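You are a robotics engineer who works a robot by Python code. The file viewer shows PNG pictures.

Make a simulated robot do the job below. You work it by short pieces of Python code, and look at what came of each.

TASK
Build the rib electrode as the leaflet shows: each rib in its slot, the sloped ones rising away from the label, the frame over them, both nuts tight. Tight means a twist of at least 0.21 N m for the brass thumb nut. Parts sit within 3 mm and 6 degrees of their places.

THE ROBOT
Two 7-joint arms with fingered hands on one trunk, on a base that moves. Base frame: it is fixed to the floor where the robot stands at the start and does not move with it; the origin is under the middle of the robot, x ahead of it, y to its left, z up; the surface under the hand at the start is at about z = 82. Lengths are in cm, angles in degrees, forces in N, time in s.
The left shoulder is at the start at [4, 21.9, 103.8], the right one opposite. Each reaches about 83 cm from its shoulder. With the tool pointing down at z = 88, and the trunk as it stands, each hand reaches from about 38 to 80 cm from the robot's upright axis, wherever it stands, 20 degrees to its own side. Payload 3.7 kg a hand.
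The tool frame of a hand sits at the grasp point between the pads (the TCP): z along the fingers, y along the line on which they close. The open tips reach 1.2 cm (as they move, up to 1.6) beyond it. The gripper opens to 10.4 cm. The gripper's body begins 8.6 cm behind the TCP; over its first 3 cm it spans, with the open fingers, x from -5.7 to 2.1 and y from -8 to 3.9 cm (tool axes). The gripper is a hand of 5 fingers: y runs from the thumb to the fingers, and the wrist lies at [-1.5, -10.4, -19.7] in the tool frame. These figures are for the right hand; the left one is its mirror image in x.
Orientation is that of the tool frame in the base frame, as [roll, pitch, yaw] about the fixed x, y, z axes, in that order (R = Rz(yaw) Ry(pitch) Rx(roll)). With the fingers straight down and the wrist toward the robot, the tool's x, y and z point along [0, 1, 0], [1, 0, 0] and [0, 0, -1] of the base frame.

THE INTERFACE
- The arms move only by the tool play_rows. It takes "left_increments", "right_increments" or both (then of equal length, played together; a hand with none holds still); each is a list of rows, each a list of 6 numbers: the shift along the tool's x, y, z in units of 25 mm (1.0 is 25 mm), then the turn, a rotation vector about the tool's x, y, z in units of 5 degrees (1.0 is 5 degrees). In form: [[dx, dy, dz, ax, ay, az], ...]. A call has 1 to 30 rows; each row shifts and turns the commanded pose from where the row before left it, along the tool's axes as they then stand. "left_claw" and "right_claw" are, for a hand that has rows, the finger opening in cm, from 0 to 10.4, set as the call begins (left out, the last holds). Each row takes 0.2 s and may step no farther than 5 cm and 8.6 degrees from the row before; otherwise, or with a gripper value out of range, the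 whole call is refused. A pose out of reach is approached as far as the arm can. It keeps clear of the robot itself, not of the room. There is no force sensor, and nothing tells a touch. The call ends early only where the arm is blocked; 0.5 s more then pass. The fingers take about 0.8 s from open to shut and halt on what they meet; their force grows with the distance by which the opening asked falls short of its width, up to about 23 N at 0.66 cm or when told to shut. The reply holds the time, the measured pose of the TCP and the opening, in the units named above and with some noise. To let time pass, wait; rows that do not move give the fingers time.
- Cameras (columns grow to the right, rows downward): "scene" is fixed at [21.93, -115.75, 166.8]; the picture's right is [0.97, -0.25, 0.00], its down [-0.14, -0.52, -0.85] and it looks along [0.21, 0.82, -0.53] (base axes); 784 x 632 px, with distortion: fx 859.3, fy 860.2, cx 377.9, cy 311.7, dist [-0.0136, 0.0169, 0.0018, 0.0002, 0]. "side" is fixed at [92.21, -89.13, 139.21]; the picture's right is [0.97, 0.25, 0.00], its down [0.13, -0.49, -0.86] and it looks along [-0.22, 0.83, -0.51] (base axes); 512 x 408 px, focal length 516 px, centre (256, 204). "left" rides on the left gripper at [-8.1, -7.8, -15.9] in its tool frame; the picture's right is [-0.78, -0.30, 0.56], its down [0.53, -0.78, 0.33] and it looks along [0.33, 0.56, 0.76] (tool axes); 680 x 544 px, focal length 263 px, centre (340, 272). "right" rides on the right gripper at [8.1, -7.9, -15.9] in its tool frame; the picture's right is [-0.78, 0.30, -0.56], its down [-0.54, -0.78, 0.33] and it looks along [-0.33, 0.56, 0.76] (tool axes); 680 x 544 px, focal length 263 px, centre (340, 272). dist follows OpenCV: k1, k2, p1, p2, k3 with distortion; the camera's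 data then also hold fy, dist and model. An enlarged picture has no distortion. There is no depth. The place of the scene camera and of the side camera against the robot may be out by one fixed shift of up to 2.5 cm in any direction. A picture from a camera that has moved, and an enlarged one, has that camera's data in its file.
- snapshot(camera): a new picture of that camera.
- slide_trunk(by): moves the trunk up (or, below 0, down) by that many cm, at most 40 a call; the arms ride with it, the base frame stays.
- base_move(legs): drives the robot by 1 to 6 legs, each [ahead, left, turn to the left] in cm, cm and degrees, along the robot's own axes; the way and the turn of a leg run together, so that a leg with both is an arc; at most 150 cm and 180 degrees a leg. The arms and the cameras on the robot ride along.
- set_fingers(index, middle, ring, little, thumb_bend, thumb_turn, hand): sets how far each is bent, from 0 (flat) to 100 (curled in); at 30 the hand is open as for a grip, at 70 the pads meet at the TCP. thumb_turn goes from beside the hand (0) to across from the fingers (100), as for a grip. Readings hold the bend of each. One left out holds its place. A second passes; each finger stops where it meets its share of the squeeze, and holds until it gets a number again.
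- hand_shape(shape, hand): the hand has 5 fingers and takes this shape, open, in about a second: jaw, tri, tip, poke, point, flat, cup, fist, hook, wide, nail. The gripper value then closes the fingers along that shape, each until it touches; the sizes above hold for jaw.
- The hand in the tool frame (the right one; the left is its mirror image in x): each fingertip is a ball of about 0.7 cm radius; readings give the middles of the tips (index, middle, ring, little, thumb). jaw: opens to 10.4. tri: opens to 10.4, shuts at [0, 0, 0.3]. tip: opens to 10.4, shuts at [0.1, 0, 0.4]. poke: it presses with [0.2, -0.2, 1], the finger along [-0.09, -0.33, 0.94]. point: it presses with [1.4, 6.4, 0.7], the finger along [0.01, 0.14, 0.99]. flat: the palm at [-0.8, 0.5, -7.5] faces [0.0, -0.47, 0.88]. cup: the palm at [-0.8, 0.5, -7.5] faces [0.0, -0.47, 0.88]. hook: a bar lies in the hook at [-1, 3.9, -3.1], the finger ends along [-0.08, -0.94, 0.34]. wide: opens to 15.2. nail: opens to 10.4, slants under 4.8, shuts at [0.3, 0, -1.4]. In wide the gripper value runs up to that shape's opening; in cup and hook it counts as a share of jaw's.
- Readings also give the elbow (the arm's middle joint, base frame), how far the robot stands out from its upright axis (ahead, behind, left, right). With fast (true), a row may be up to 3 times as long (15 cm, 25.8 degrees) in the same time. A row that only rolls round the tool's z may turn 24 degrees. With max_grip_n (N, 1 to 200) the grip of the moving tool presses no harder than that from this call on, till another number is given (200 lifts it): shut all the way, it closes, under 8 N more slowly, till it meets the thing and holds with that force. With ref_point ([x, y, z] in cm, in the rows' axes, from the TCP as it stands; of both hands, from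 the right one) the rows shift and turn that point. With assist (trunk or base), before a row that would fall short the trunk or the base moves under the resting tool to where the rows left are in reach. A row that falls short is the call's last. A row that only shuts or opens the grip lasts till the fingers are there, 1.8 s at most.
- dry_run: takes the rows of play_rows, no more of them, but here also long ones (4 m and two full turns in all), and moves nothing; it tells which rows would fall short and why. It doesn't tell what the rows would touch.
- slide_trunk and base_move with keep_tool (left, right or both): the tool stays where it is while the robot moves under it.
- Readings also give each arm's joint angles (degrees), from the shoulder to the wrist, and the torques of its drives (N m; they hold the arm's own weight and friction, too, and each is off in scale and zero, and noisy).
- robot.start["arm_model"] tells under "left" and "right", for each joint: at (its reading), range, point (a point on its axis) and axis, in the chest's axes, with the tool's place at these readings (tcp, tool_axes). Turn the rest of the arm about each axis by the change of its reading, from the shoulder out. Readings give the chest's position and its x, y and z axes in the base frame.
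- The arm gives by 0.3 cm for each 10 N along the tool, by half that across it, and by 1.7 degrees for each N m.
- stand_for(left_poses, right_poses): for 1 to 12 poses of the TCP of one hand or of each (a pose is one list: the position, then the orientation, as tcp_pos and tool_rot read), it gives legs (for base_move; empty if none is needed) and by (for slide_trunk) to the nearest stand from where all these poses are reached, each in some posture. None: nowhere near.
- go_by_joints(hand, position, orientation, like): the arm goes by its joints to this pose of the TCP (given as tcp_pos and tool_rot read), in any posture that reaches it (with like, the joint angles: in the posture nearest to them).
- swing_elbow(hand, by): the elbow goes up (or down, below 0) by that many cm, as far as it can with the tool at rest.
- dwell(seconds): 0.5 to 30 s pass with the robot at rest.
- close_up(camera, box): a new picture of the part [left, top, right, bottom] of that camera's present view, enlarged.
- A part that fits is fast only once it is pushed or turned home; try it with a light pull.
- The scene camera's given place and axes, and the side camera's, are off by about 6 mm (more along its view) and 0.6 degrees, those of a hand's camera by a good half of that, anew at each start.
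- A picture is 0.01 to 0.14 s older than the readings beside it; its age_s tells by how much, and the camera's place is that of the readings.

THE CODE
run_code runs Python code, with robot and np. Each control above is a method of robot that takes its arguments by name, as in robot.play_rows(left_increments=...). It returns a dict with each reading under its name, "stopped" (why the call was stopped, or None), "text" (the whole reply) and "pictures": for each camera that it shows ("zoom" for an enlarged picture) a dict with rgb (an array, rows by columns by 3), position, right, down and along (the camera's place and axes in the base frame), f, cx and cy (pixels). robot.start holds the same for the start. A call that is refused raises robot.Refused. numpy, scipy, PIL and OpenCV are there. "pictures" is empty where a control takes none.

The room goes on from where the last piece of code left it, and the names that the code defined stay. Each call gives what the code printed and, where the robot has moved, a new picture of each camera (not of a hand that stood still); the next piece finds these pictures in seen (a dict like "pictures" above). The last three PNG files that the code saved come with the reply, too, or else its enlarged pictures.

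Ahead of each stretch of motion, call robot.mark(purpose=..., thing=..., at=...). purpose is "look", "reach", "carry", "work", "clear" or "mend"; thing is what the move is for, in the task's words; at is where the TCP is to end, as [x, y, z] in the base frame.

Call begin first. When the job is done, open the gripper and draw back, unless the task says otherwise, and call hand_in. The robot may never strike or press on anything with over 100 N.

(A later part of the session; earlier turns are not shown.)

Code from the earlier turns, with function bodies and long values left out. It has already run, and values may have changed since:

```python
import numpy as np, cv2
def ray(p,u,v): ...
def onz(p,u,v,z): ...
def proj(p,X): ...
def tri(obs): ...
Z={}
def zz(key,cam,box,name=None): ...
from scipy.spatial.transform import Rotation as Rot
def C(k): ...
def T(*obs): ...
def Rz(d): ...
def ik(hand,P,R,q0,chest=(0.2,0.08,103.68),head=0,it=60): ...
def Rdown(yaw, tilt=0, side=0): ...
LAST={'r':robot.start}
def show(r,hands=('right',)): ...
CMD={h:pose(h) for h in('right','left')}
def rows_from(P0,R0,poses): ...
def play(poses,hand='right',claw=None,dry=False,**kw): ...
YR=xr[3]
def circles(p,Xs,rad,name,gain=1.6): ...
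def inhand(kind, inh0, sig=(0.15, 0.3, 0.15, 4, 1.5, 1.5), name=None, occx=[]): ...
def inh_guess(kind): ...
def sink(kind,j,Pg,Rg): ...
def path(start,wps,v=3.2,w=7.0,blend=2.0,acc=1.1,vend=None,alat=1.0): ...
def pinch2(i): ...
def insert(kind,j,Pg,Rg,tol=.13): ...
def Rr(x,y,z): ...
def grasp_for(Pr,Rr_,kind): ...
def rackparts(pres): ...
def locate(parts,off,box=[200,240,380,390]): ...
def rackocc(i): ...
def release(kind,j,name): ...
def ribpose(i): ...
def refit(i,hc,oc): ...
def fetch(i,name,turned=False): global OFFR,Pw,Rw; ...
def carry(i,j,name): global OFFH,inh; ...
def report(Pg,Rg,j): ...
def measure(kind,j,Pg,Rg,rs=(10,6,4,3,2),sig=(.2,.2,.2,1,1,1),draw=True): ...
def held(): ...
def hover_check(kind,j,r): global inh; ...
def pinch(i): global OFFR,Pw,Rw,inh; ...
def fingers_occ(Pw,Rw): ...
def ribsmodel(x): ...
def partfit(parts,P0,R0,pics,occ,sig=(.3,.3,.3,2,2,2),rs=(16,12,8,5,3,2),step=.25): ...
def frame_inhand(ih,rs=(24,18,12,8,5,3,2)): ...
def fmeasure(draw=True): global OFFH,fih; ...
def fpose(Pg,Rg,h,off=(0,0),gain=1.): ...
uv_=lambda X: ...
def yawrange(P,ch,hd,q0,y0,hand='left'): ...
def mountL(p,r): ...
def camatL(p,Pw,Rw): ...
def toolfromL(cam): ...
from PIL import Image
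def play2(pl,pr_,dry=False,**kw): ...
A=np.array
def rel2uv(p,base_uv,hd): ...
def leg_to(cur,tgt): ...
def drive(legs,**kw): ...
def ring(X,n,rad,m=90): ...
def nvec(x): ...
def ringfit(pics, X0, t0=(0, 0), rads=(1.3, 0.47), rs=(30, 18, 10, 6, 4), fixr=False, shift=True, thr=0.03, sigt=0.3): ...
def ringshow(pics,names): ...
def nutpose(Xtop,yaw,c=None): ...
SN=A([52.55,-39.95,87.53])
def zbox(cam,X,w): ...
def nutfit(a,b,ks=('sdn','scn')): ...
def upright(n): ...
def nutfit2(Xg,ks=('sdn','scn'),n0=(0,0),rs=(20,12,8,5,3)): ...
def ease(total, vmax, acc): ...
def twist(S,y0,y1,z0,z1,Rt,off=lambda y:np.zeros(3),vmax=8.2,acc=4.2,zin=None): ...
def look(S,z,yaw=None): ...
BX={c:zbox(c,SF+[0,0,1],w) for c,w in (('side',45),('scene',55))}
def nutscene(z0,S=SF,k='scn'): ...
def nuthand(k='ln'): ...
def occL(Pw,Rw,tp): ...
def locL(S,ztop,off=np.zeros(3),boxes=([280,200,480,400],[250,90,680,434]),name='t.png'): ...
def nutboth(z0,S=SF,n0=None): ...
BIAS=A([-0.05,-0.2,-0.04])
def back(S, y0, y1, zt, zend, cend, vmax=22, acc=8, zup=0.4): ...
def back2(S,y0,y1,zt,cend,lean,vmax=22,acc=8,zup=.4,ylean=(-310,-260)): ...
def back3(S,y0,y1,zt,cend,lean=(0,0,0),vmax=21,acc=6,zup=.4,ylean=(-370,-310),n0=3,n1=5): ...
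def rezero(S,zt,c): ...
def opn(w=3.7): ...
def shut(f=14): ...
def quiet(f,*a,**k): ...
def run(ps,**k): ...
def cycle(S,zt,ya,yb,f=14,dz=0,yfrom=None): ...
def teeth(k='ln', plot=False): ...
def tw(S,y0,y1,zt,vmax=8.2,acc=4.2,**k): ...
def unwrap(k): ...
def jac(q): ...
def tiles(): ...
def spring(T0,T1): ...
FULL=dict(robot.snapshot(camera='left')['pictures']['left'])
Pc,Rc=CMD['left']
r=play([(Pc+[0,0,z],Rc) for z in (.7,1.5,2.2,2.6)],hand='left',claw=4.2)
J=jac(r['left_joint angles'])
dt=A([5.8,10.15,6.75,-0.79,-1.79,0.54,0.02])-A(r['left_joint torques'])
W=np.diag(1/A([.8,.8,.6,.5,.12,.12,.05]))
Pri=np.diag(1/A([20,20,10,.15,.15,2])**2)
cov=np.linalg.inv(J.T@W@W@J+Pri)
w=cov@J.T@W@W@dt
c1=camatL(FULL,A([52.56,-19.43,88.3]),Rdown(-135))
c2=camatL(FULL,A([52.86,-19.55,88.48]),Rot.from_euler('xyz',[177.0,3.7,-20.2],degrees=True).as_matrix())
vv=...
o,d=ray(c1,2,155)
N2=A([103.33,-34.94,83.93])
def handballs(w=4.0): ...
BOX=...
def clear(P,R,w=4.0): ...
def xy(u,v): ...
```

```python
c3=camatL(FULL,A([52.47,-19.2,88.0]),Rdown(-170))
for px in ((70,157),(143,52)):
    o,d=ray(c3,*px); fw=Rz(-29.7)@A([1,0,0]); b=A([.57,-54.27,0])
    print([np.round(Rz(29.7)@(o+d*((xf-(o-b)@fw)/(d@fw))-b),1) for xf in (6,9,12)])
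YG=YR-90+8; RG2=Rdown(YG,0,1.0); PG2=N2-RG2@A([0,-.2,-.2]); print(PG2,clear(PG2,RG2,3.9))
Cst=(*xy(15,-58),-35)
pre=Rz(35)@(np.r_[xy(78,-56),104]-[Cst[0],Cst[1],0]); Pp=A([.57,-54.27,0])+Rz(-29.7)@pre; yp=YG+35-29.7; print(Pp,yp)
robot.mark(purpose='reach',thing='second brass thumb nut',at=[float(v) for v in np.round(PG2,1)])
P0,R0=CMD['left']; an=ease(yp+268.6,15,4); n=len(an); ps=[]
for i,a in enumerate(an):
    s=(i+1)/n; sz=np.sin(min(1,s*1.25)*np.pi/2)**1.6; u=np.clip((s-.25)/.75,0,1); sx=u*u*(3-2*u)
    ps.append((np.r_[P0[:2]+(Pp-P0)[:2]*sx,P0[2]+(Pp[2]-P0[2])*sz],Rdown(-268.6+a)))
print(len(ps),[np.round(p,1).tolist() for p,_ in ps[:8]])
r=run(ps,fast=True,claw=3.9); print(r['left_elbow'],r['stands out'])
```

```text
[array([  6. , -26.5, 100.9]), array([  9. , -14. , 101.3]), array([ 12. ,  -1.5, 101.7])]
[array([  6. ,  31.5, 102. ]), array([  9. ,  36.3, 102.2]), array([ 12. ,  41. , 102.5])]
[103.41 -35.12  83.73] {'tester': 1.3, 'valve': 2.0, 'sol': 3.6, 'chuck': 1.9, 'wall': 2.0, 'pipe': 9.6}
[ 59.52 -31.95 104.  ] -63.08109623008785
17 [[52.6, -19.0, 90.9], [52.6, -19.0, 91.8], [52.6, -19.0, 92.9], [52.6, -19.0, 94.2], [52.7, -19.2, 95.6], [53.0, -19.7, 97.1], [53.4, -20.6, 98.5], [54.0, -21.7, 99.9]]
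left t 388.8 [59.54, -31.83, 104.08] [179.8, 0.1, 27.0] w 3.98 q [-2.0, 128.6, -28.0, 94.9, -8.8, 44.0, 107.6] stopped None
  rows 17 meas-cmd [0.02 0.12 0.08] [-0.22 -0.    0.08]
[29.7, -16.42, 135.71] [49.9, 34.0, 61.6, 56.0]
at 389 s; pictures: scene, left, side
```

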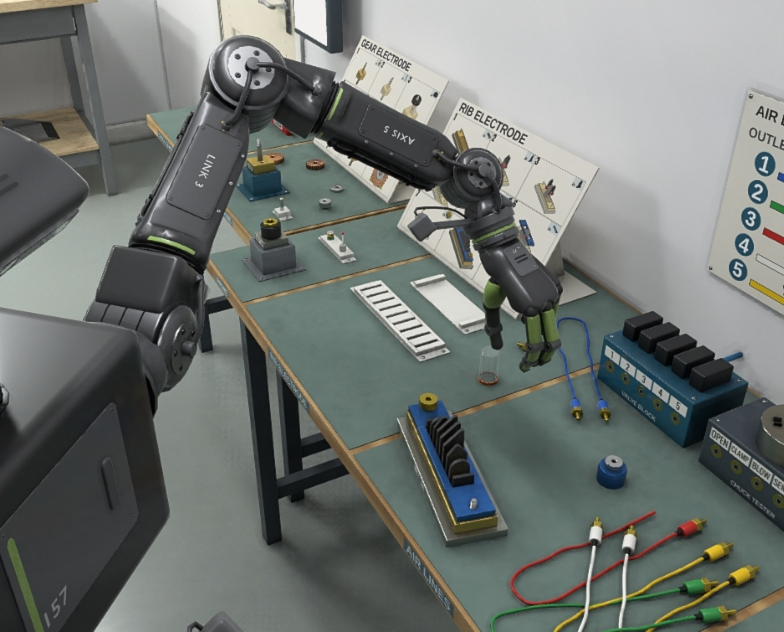

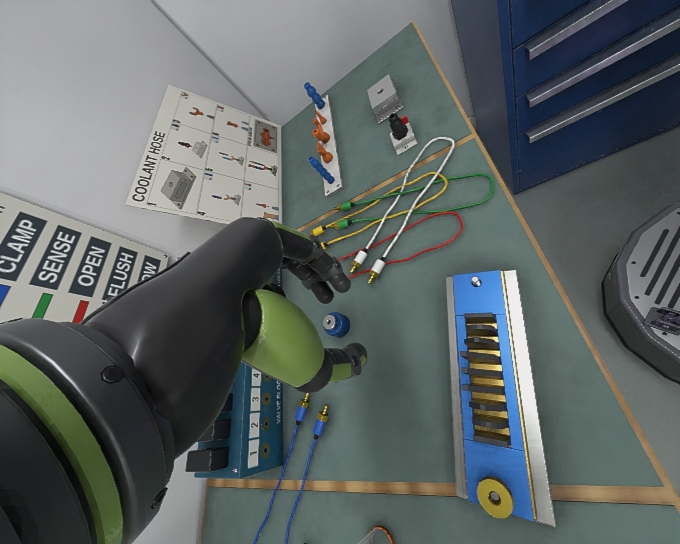

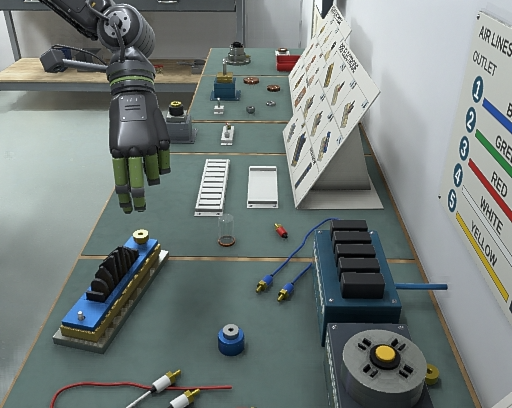

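```python
Cst=(*xy(16,-58),-35)
cur=LAST['r']['robot x, y, heading']; lg=leg_to(cur,Cst); print(cur,lg)
r=drive([lg]); print(uv_(A(r['left_tcp_pos'])),uv_(A(r['right_tcp_pos'])),uv_(A(r['right_elbow'])))
```

```text
[0.56, -54.27, -29.7] [np.float64(23.32), np.float64(16.74), -5.3]
left meas-cmd [-0.79  0.72 -0.12] [-0.13  0.06  0.18]
right meas-cmd [-0.54  0.72 -0.11] [-0.27  0.42  0.3 ]
[29.72, -53.18, -35.2] None [29.49, -52.44, 116.85]
left t 391.2 [89.76, -35.9, 103.88] [179.9, 0.1, 21.6] w 3.98 q [-1.9, 128.6, -28.0, 95.0, -8.8, 44.0, 107.4] stopped None
right t 391.2 [54.15, -92.15, 107.3] [170.3, 0.4, 69.8] w 7.16 q [91.7, 63.6, -72.2, 134.0, -114.8, 77.0, -122.9] stopped None
[ 78.78 -56.03 103.88] [  30.93 -102.31  107.3 ] [  -8.05 -105.59  117.77]
at 391 s; pictures: scene, right, left, side
```

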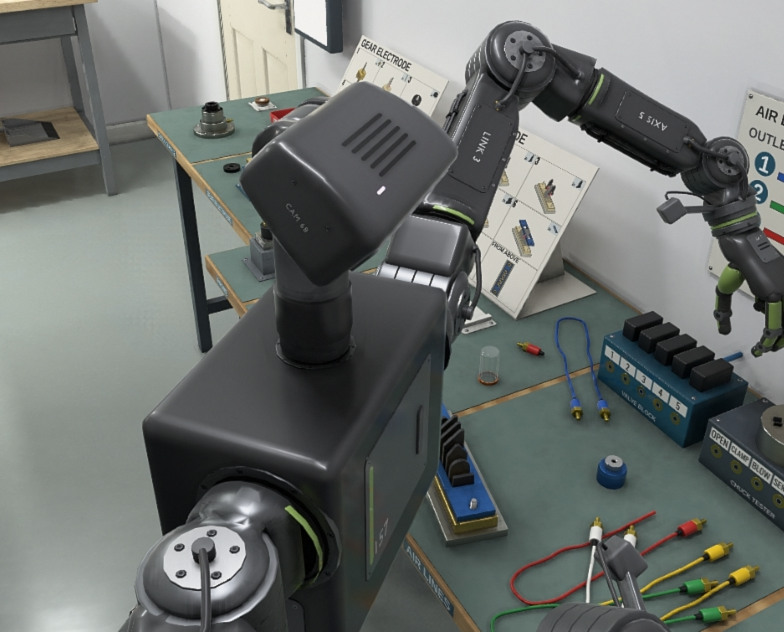

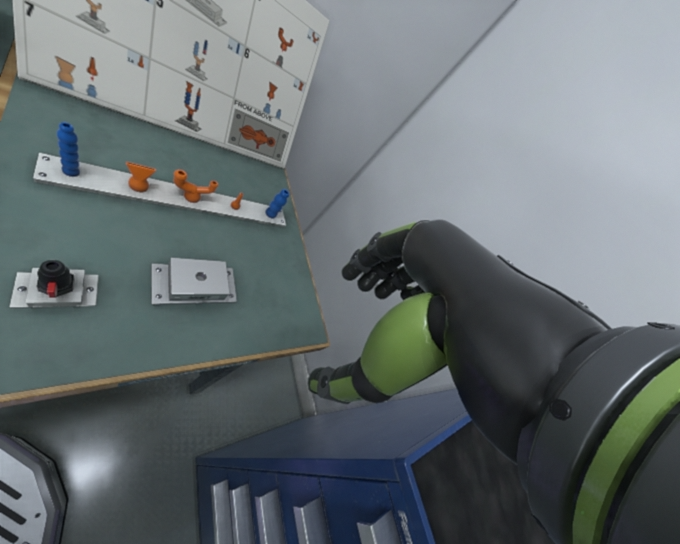

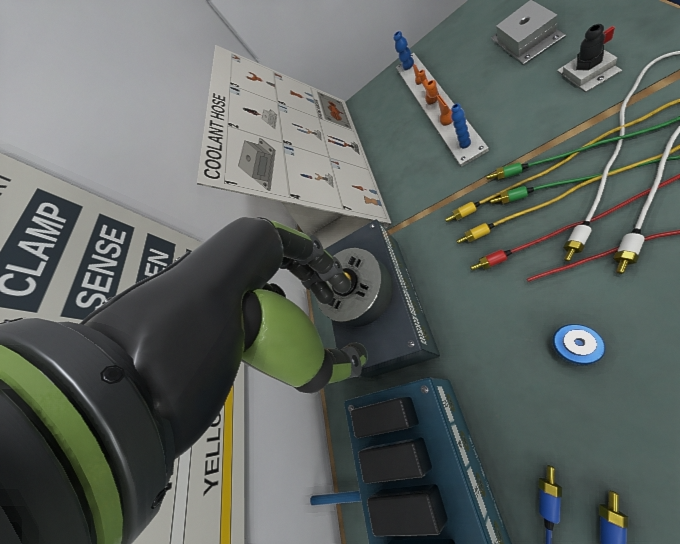

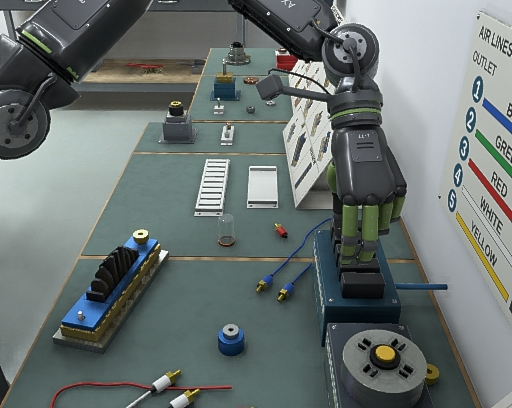

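```python
CMD['left']=(A([89.76,-35.95,103.85]),Rdown(-68.4)); CMD['right']=(A([54.15,-92.15,107.3]),Rdown(-20.2,-10))
P,R=CMD['left']; tips=A(r['left_fingertips'])
p=zz('tp','side',[315,215,405,287],'t.png'); circles(C('tp'),[P+R@t for t in tips[[0,1,4]]],.7,'a.png')
p=zz('tp2','scene',[700,290,784,358],'t.png'); circles(C('tp2'),[P+R@t for t in tips[[0,1,4]]],.7,'b.png')
p=zz('lw','left',[290,340,450,530],'c.png')
sd=dict(seen['side']); sd['cam']='side'; cl=camatL(FULL,P,R)
for nm,a,b in (('pipe end',(311,500),(447,287)),('valve rear corner',(346,403),(401,307)),('valve front corner',(432,377),(323,305)),('tester front corner',(420,353),(328,323))):
    X,e=tri([(cl,*a),(C(sd),*b)]); print(nm,uv_(X),e)
```

```text
pipe end [ 99.16 -42.33  85.81] [0.1, 0.1]
valve rear corner [ 88.78 -51.92  89.88] [0.06, 0.06]
valve front corner [ 77.55 -52.16  90.36] [0.01, 0.01]
tester front corner [ 78.11 -54.89  89.52] [0.08, 0.08]
at 391 s; pictures: t.png, b.png, c.png
```

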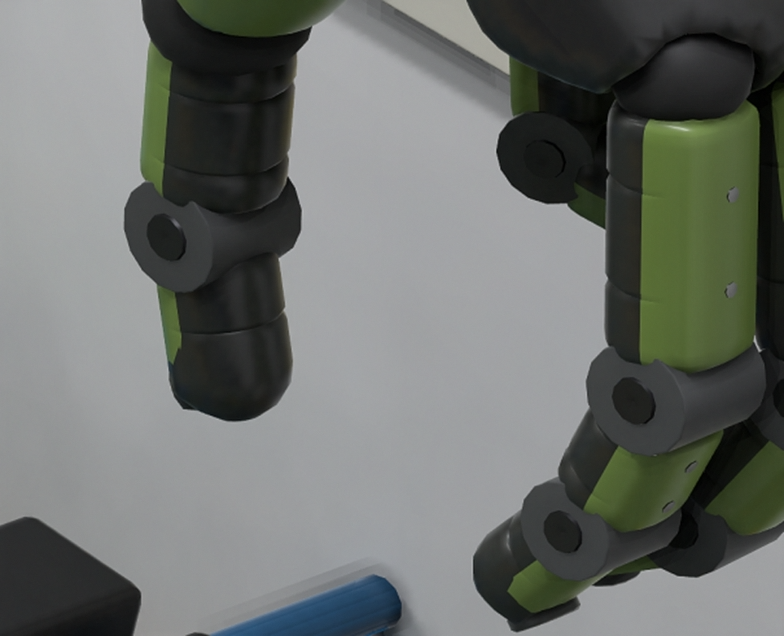

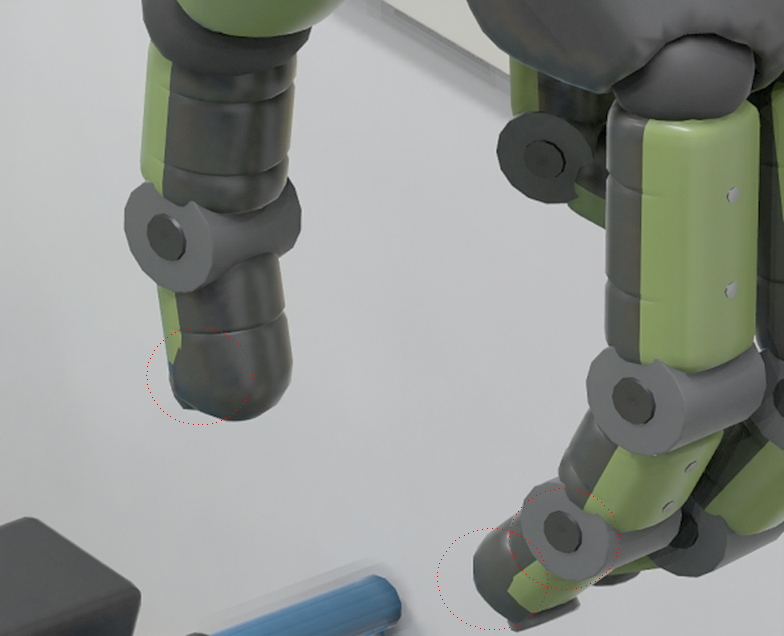

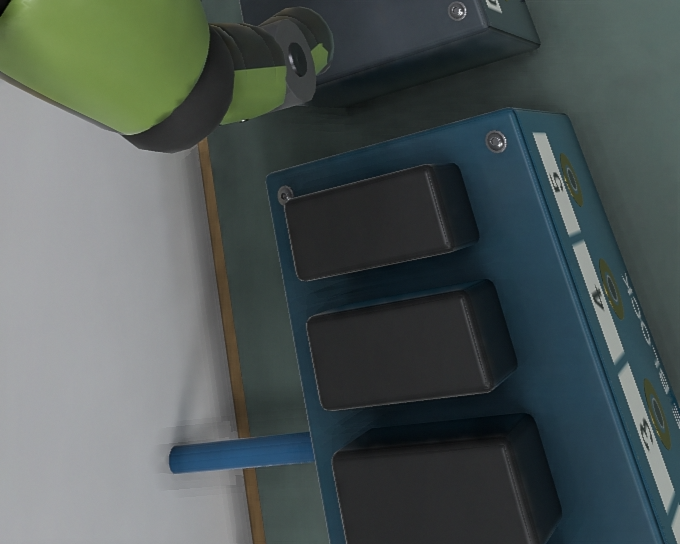

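```python
circles(C('tp'),[P+R@t for t in tips[[0,1,4]]],.7,'a.png')
off=A([.4,-.25,.1])
circles(C('tp'),[P+off+R@t for t in tips[[0,1,4]]],.7,'b.png'); circles(C('tp2'),[P+off+R@t for t in tips[[0,1,4]]],.7,'c.png')
cl=camatL(Z['lw'],P+off,R); zz('pd','side',[390,260,470,324],'t.png')
import shutil; Image.fromarray(np.hstack([np.array(Image.open('b.png')),Z['pd']['rgb']])).save('a.png')
```

```text
at 391 s; pictures: c.png, t.png, a.png
```

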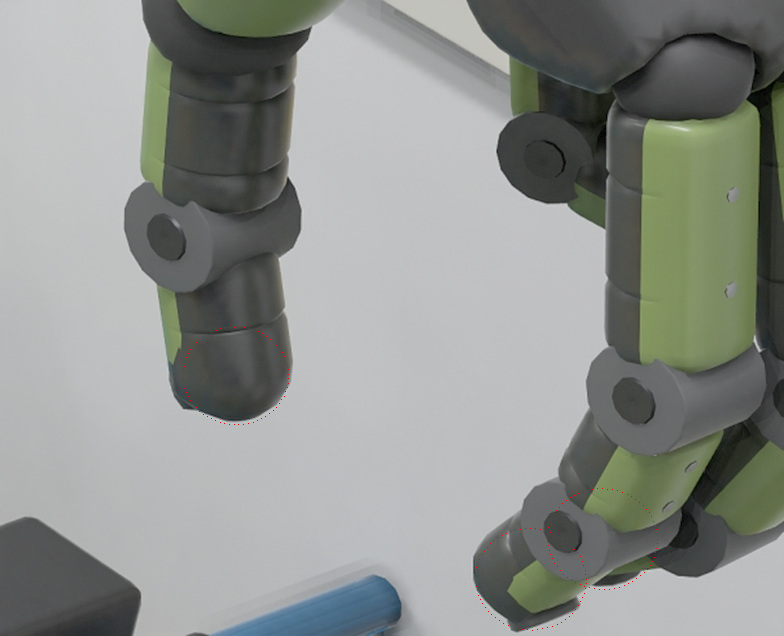

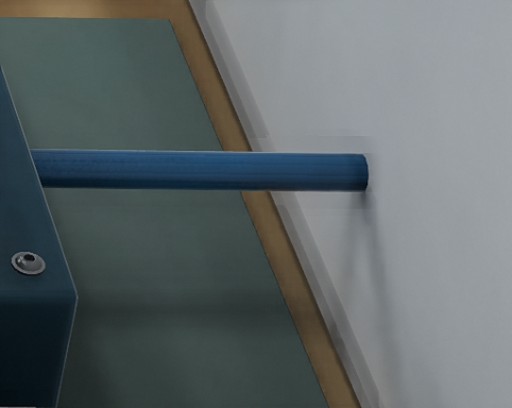

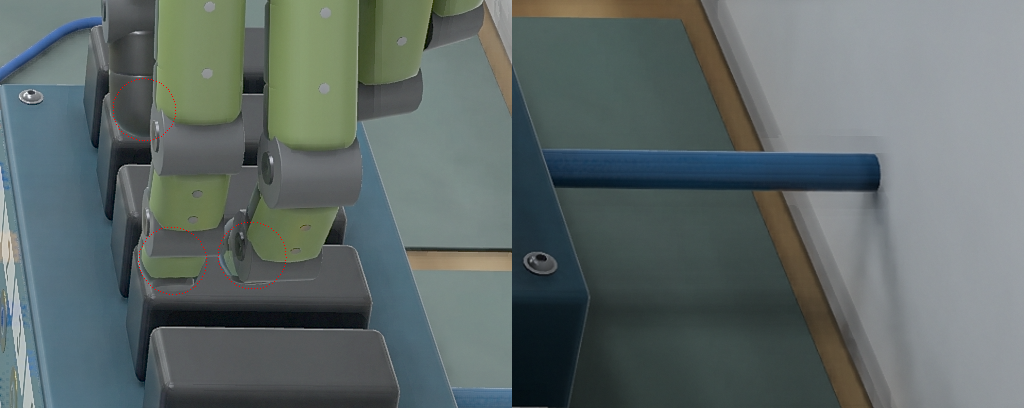

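```python
off=A([.38,-.27,.12]); CMD['left']=(P+off,R)
cl=camatL(Z['lw'],P+off,R)
for nm,a,b in (('pipe end',(171,460),(367,172)),('valve rear corner',(267,176),(77,297))):
    X,e=tri([(cl,*a),(C('pd'),*b)]); print(nm,uv_(X),e)
X,e=tri([(C('tp2'),390,598),(C('pd'),367,172)]); print('pipe by fixed cams',uv_(X),e)
print('bench back edge',uv_(onz(C('pd'),272,192,82.15)),uv_(onz(cl,243,430,82.15)))
print('tester rear corner',uv_(onz(C('tst'),298,193,89.7)),uv_(onz(C('tst'),97,191,89.7)))
# the sign on the wall, by both fixed cameras
sc=dict(seen['scene']); sc['cam']='scene'
zz('sg1','scene',[695,255,735,287],'a.png'); zz('sg2','side',[425,185,465,217],'b.png')
```

```text
pipe end [ 99.11 -42.72  86.22] [0.19, 0.19]
valve rear corner [ 88.8  -52.45  90.5 ] [0.06, 0.06]
pipe by fixed cams [ 98.98 -42.73  86.07] [0.01, 0.01]
bench back edge [ 98.31 -38.9   82.15] [ 98.18 -42.67  82.15]
tester rear corner [ 88.87 -55.15  89.7 ] [ 77.97 -55.15  89.7 ]
at 391 s; pictures: a.png, b.png
```

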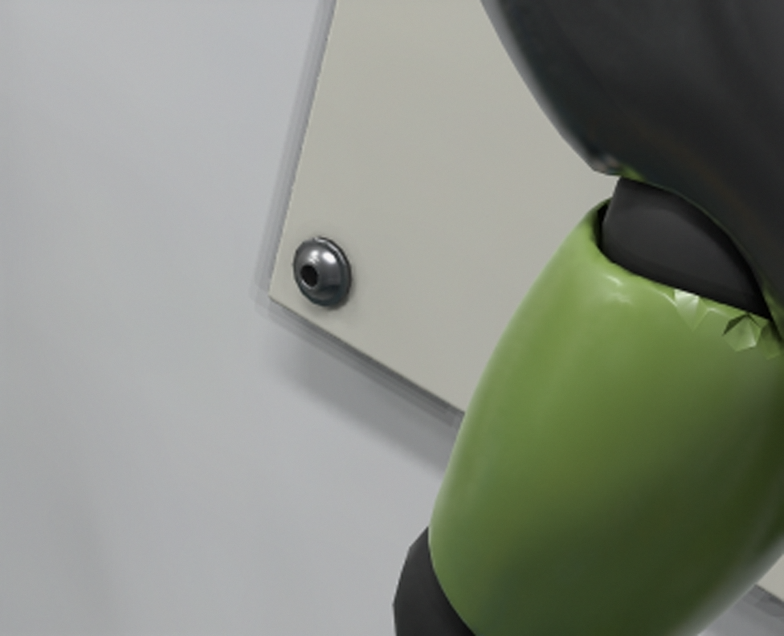

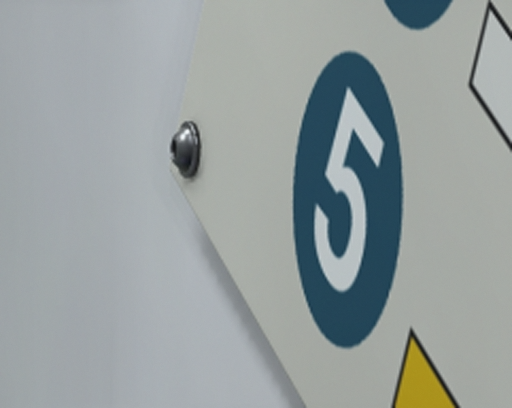

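```python
X,e=T(('sg1',270,296),('sg2',170,168)); print('sign corner',uv_(X),e)
X2,e=T(('sg1',323,271),('sg2',192,149)); print('screw base',uv_(X2),e)
BOX['wall']=([99.0,-200,0],[120,100,200]); BOX['sign']=([uv_(X)[0],-80,uv_(X)[2]],[120,uv_(X)[1],140]); BOX['tester']=([78,-74.8,82],[88.85,-55.15,89.8])
print(uv_(N2))
for yr in (0,4,8,12):
    for sd_ in (0,2,4,6):
        Rg=Rdown(YR-90+yr,0,sd_); Pg=N2-Rg@A([0,-.2,-.2]); c0=clear(Pg,Rg,3.9)
        up=[clear(Pg+Rg@A([0,0,-h]),Rg,3.9) for h in (3,6,9,12)]
        print(yr,sd_,{k:min([c0[k]]+[u[k] for u in up]) for k in ('tester','valve','chuck','wall','sign')})
zz('hand','side',[300,0,460,270],'a.png')
```

```text
sign corner [ 98.38 -32.8   97.04] [0.01, 0.01]
screw base [ 98.38 -33.39  97.66] [0.0, 0.0]
[ 92.2  -58.29  83.93]
0 0 {'tester': 1.1, 'valve': 2.4, 'chuck': 1.8, 'wall': -0.2, 'sign': -0.8}
0 2 {'tester': 0.9, 'valve': 2.2, 'chuck': 1.4, 'wall': 0.5, 'sign': -0.1}
0 4 {'tester': 0.7, 'valve': 2.0, 'chuck': 1.1, 'wall': 1.2, 'sign': 0.5}
0 6 {'tester': 0.5, 'valve': 1.8, 'chuck': 0.7, 'wall': 1.8, 'sign': 1.2}
4 0 {'tester': 1.4, 'valve': 2.2, 'chuck': 1.9, 'wall': 0.5, 'sign': -0.1}
4 2 {'tester': 1.2, 'valve': 2.0, 'chuck': 1.6, 'wall': 1.2, 'sign': 0.6}
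4 4 {'tester': 1.0, 'valve': 1.9, 'chuck': 1.2, 'wall': 1.5, 'sign': 1.3}
4 6 {'tester': 0.8, 'valve': 1.7, 'chuck': 0.9, 'wall': 1.7, 'sign': 1.7}
8 0 {'tester': 1.2, 'valve': 2.0, 'chuck': 2.0, 'wall': 0.9, 'sign': 0.3}
8 2 {'tester': 1.0, 'valve': 1.9, 'chuck': 1.7, 'wall': 1.2, 'sign': 0.8}
8 4 {'tester': 0.8, 'valve': 1.7, 'chuck': 1.4, 'wall': 1.4, 'sign': 1.2}
8 6 {'tester': 0.6, 'valve': 1.6, 'chuck': 1.0, 'wall': 1.5, 'sign': 1.7}
12 0 {'tester': 1.0, 'valve': 1.9, 'chuck': 2.1, 'wall': 0.9, 'sign': 0.3}
12 2 {'tester': 0.7, 'valve': 1.7, 'chuck': 1.8, 'wall': 1.1, 'sign': 0.7}
12 4 {'tester': 0.5, 'valve': 1.6, 'chuck': 1.4, 'wall': 1.2, 'sign': 1.2}
12 6 {'tester': 0.3, 'valve': 1.5, 'chuck': 1.1, 'wall': 1.4, 'sign': 1.6}
at 391 s; pictures: a.png
```

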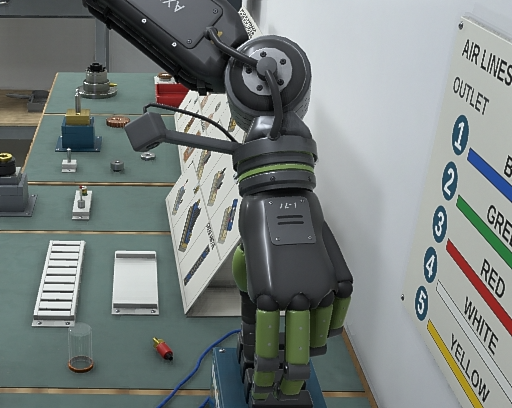

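```python
YG=YR-90+6; RG2=Rdown(YG,0,3.0); cG=A([-.03,-.2,-.22]); PG2=N2-RG2@cG
up=lambda h:(PG2+RG2@A([0,0,-h]),RG2)
ps=path(CMD['left'],[(np.r_[xy(89.8,-58.0),101.5],RG2),up(13),up(7)],v=2.6,blend=3,vend=.5)
for Pp,Rp in ps: print(np.round(uv_(Pp),1),min(clear(Pp,Rp,3.9).values()))
r=run(ps); print(r['left_elbow'])
zz('ln','left',[300,270,420,366],'a.png'); zz('tst2','side',[370,270,490,408],'b.png')
```

```text
[ 79.7 -56.5 103.8] 8.1
[ 81.3 -56.8 103.4] 7.7
[ 83.7 -57.1 102.9] 7.1
[ 86.  -57.4 102.4] 6.5
[ 88.3 -57.8 101.8] 4.6
[ 89.7 -58.  100.9] 3.2
[ 90.7 -58.3  99.1] 2.3
[ 91.4 -58.5  96.8] 1.5
[ 91.7 -58.5  94.7] 1.3
[ 91.8 -58.5  93. ] 1.2
[ 91.8 -58.5  91.8] 1.1
[ 91.9 -58.5  91. ] 1.1
[ 91.9 -58.5  90.7] 1.1
left t 394.1 [102.59, -35.01, 90.76] [179.8, -2.7, 19.8] w 3.98 q [-59.7, 120.1, 11.1, 54.5, 0.8, 50.0, 89.8] stopped None
  rows 13 meas-cmd [-0.5   0.23  0.06] [-0.29  0.22  0.17]
[72.87, -23.35, 123.19]
at 394 s; pictures: scene, left, side, a.png, b.png
```

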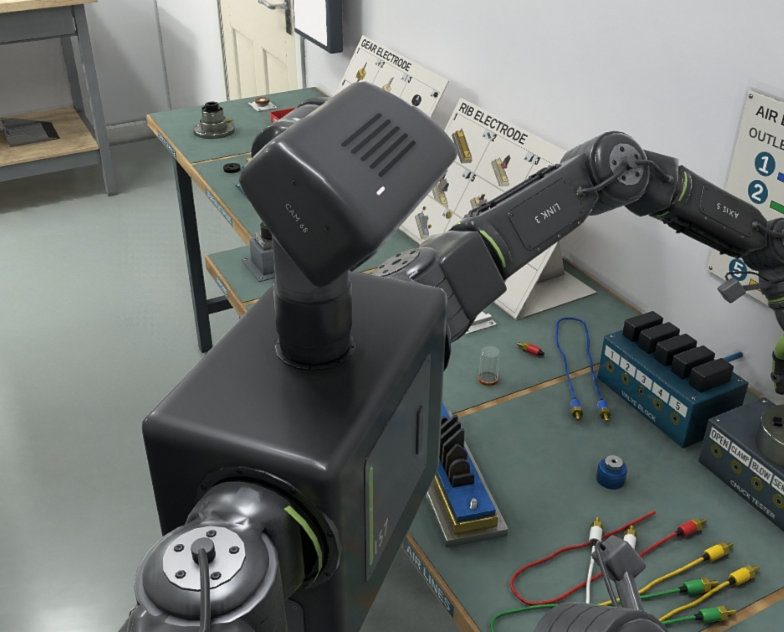

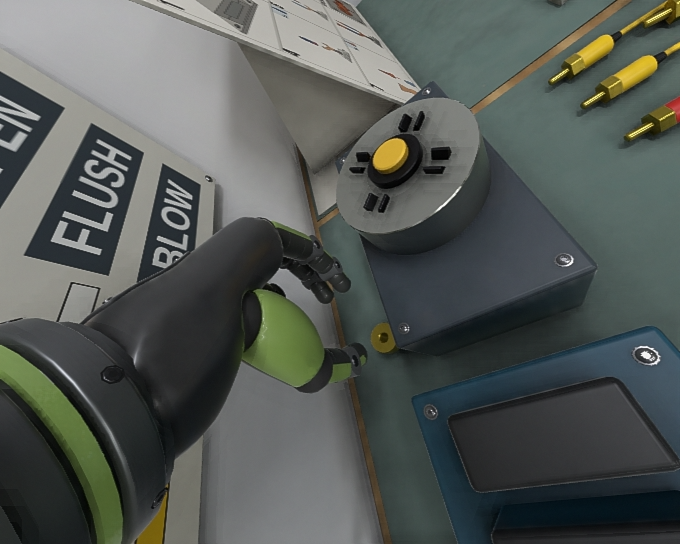

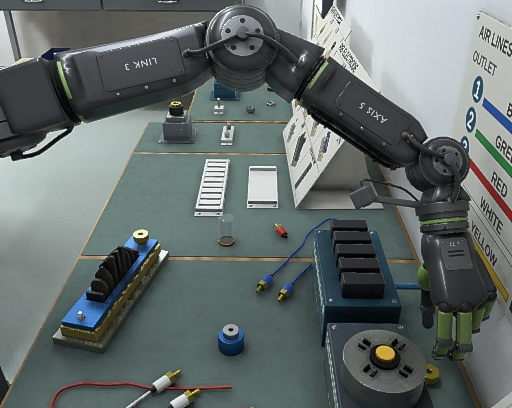

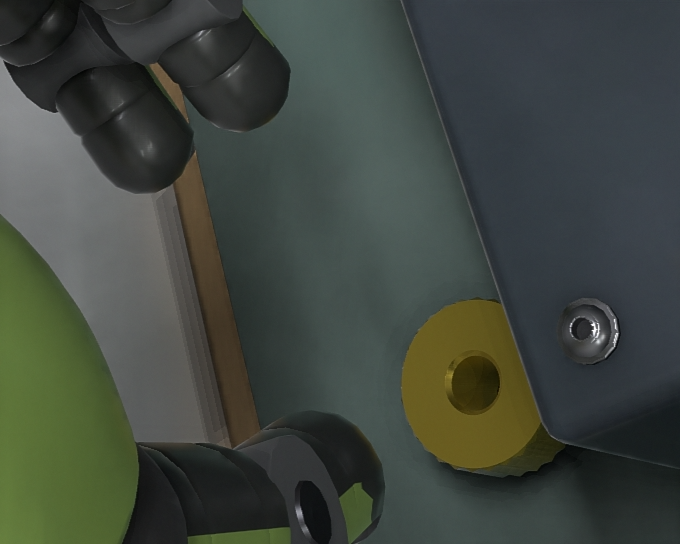

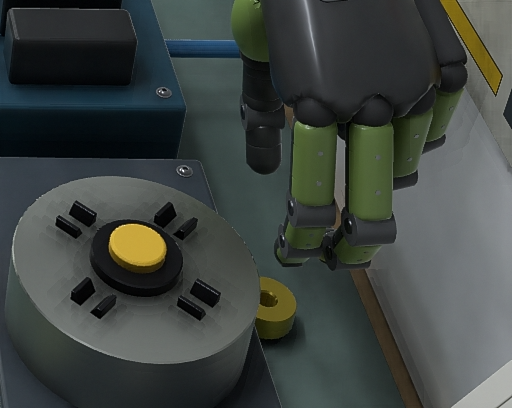

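```python
P,R=CMD['left']; tips=A(r['left_fingertips'])
cl=camatL(Z['ln'],P,R)
X0=onz(cl,472,381,83.93); Xh,nh_,radh,sh=ringfit([cl],X0,(0,0),(1.35,.52),fixr=True,shift=False,rs=(12,8,5,3),sigt=.01); print('by size',Xh,ringfit.med)
Xz=onz(cl,*proj(cl,Xh),83.93); print('on z',Xz,Xz-N2,'with bias',Xz+R@BIAS-N2)
p=zz('tp','side',[405,300,485,390],'t.png'); circles(C('tp'),[P+R@t for t in tips[[0,1,4]]],.7,'a.png')
print('screw',uv_(tri([(cl,587,330),(C('tst2'),185,171)])[0]),tri([(cl,587,330),(C('tst2'),185,171)])[1])
print('nut',tri([(cl,*proj(cl,Xh)),(C('n2d'),260,212)]))
```

```text
by size [103.56 -34.86  83.71] 0.1901190964444992
on z [103.45 -34.82  83.93] [0.12 0.12 0.  ] with bias [0.01 0.29 0.04]
screw [ 87.89 -56.38  90.19] [0.06, 0.06]
nut (array([103.41, -34.85,  83.87]), [0.07, 0.07])
at 394 s; pictures: t.png, a.png
```

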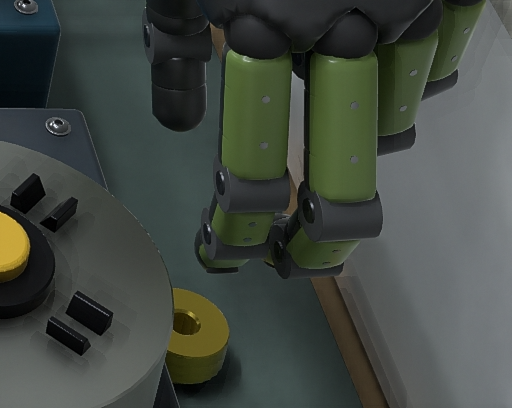

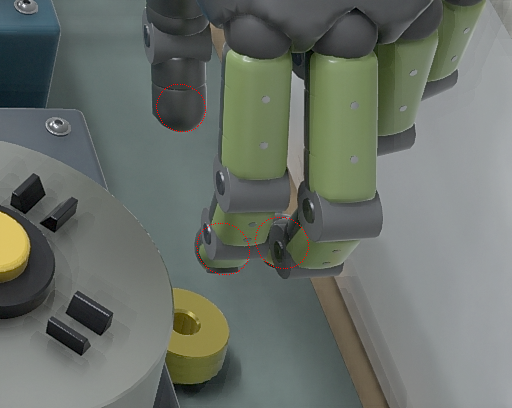

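```python
PG2=PG2+A([.02,.18,0])
r=run(path(CMD['left'],[(PG2,RG2)],v=1.6,vend=.35)); print(r['left_joint torques'])
P,R=CMD['left']; tips=A(r['left_fingertips'])
zz('ln','left',[292,262,402,380],'a.png'); zz('tp','side',[400,330,480,400],'t.png'); circles(C('tp'),[P+R@t for t in tips[[0,1,4]]],.7,'b.png')
ch_,nh=nuthand(); ringshow([camatL(Z['ln'],A([0,0,0.]),Rdown(0))],['a.png'])
```

```text
left hand would fall short: row 3, 4, 5, 6 (row 3: joint 1 at its end (1 is at the shoulder); short by 0.6 cm and 0.0 degrees; another posture of the arm reaches the last pose; with assist the robot looks for a place from which the rows are in reach)
Traceback (most recent call last):
  File "code153", line 3, in <module>
    r=run(path(CMD['left'],[(PG2,RG2)],v=1.6,vend=.35)); print(r['left_joint torques'])
  File "code129", line 11, in run
    if 'every row' not in d['text']: print(d['text'].split('\n')[0]); raise RuntimeError('reach')
                                                                      ^^^^^^^^^^^^^^^^^^^^^^^^^^^
RuntimeError: reach
at 394 s; pictures: scene, side
```

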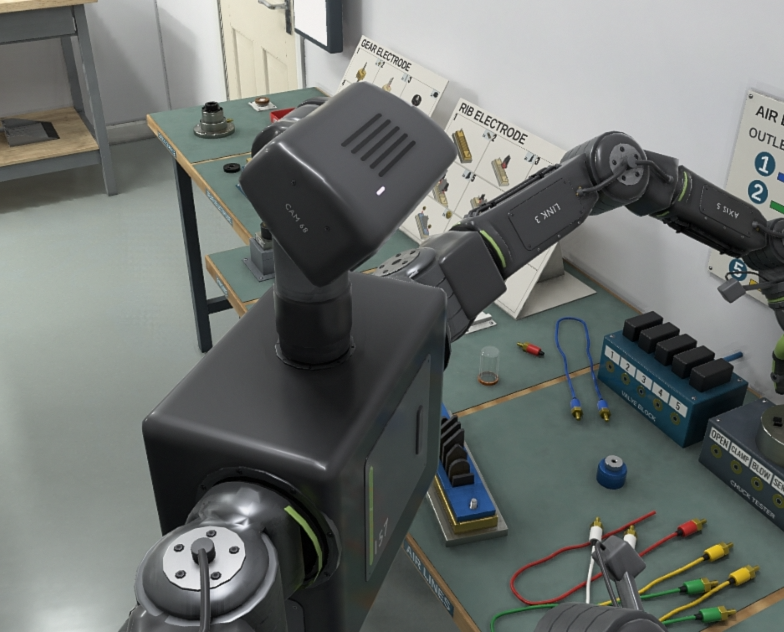

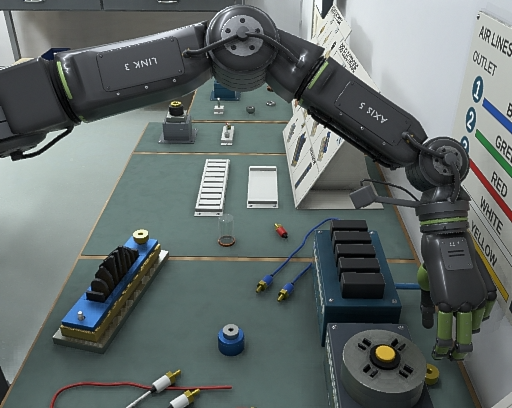

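```python
r=robot.swing_elbow(hand='left',by=-4); show(r,('left',)); print(r['left_elbow'], A(r['left_tcp_pos'])-CMD['left'][0])
P,R=CMD['left']; zz('ln','left',[300,270,420,366],'a.png'); cl=camatL(Z['ln'],P,R)
X0=onz(cl,472,381,83.93); Xh,nh_,radh,sh=ringfit([cl],X0,(0,0),(1.35,.52),fixr=True,shift=False,rs=(20,12,8,5,3),sigt=.01)
Xz2=onz(cl,*proj(cl,Xh),83.93); print(Xz2-Xz,ringfit.med)
d=robot.dry_run(left_increments=rows_from(*CMD['left'],path(CMD['left'],[(PG2,RG2)],v=1.6,vend=.35))); print(d['text'].split('\n')[0])
```

```text
left t 395.2 [102.54, -34.98, 90.71] [179.9, -2.7, 19.8] w 3.98 q [-64.8, 113.5, 29.9, 54.7, -19.3, 51.2, 99.5] stopped None
[72.2, -20.96, 120.89] [-0.55  0.26  0.01]
[ 0.09 -0.05  0.  ] 0.18856873542081046
left hand would fall short: row 3, 4, 5, 6 (row 3: joint 1 at its end (1 is at the shoulder); short by 0.6 cm and 0.0 degrees; another posture of the arm reaches the last pose; with assist the robot looks for a place from which the rows are in reach)
at 395 s; pictures: scene, side, a.png
```

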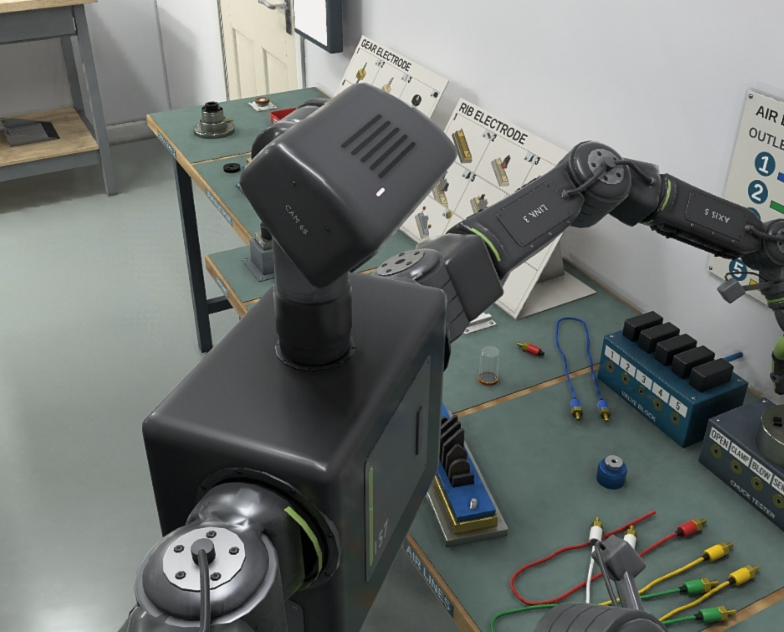

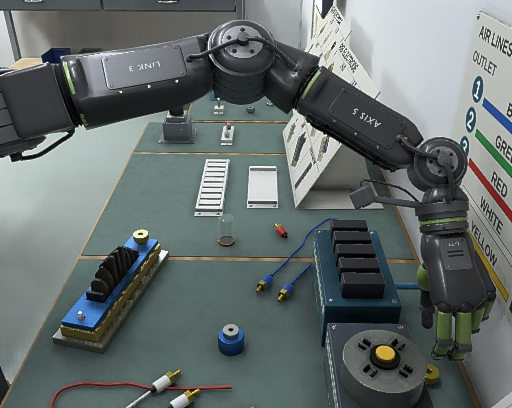

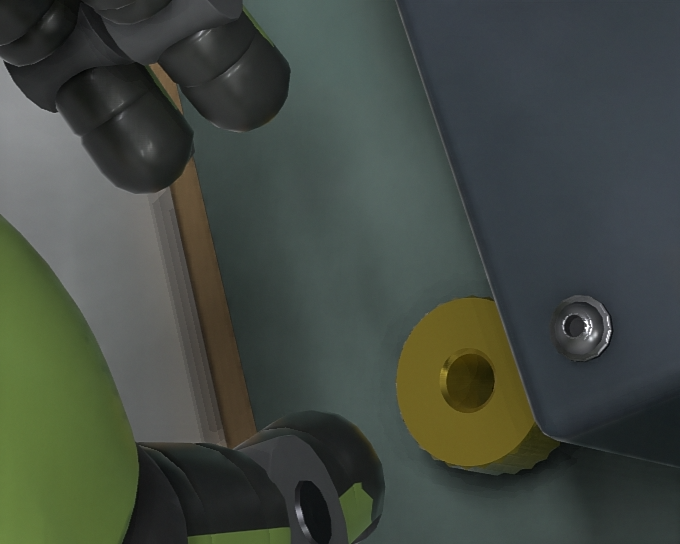

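```python
PG2=PG2+A([.07,-.04,0])
r=run(path(CMD['left'],[(PG2+[0,0,5.6],RG2)],v=.8)); c0=A(r['chest position'])
r=robot.slide_trunk(by=-5.6); show(r,('left',)); print(A(r['chest position'])-c0, r['left_joint torques'])
for h in ('left','right'): CMD[h]=(CMD[h][0]-[0,0,5.6],CMD[h][1])
P,R=CMD['left']; tips=A(r['left_fingertips']); print(A(r['left_tcp_pos'])-P)
zz('ln','left',[292,262,402,380],'a.png'); zz('tp','side',[400,330,480,400],'t.png'); circles(C('tp'),[P+R@t for t in tips[[0,1,4]]],.7,'b.png')
ch_,nh=nuthand(); ringshow([camatL(Z['ln'],A([0,0,0.]),Rdown(0))],['a.png'])
```

```text
left t 396.1 [103.24, -34.68, 89.3] [179.8, -2.7, 19.8] w 3.98 q [-67.4, 117.3, 23.0, 51.1, -6.7, 50.8, 92.1] stopped None
  rows 3 meas-cmd [-0.29  0.29 -0.01] [-0.29  0.22  0.17]
left t 397.4 [103.08, -34.6, 83.7] [179.8, -2.7, 19.8] w 3.98 q [-66.9, 118.3, 20.3, 51.0, -3.6, 50.6, 90.7] stopped None
[-0.13  0.03 -5.59] [10.62, 5.96, 4.49, -3.58, 0.65, -0.13, -0.03]
[-0.45  0.37 -0.01]
hand cam [-0.01 -0.1  -0.31] [4.8 0.1] 0.65
at 397 s; pictures: scene, right, left, side, t.png, b.png, a.png
```

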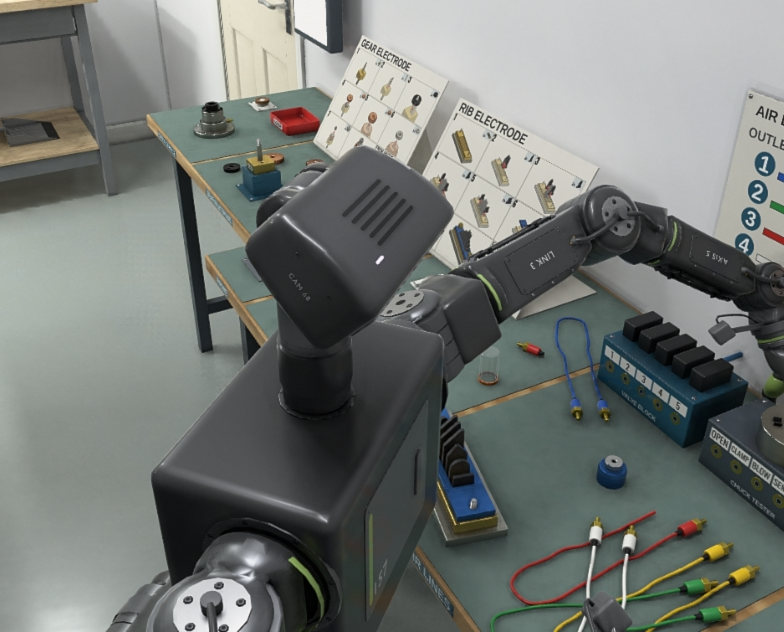

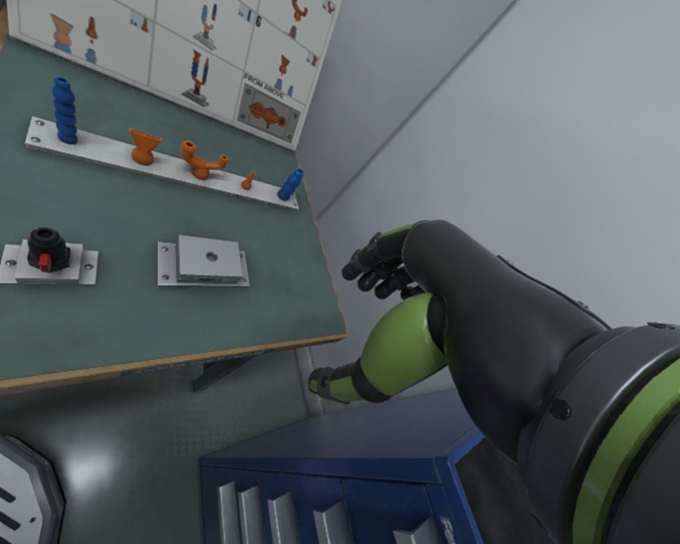

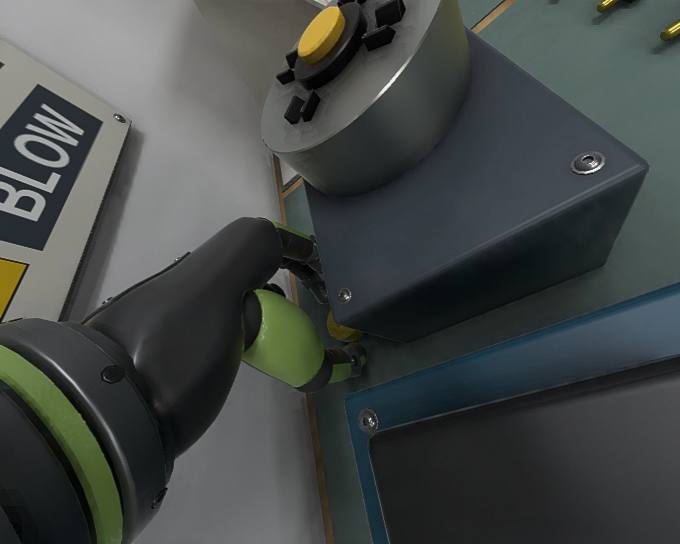

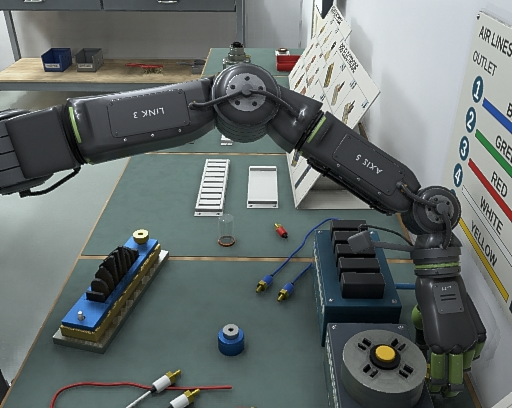

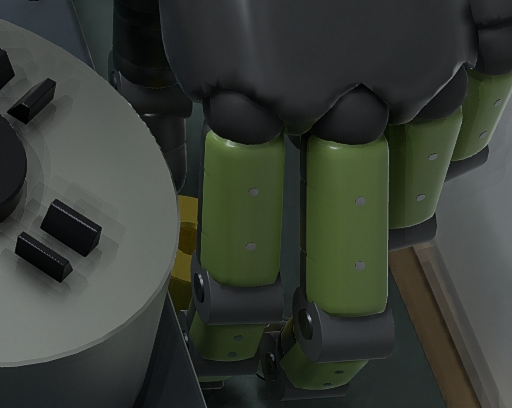

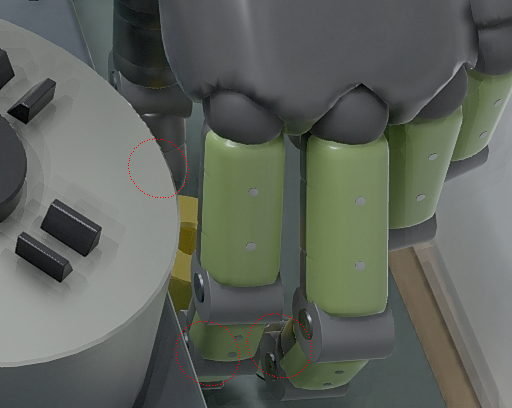

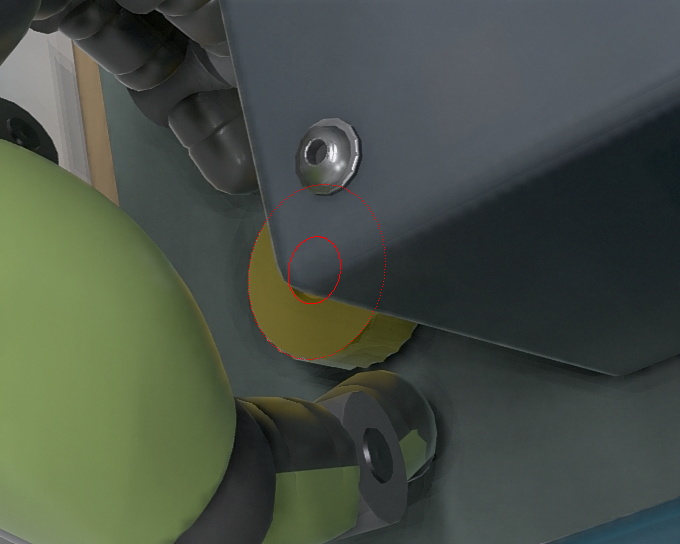

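```python
r=shut(14); print(r['left_fingertips'])
zz('ln','left',[312,292,402,364],'a.png')
```

```text
left t 399.3 [103.09, -34.58, 83.67] [179.8, -2.7, 19.8] w 2.24 q [-66.9, 118.2, 20.3, 51.0, -3.6, 50.6, 90.7] stopped None
  rows 1 meas-cmd [-0.44  0.39 -0.04] [-0.29  0.22  0.17]
[[-0.83, 1.4, 0.42], [0.92, 1.29, 0.3], [2.52, -0.73, -5.98], [3.58, -0.67, -6.49], [-0.01, -2.33, 0.3]]
at 399 s; pictures: scene, left, side, a.png
```

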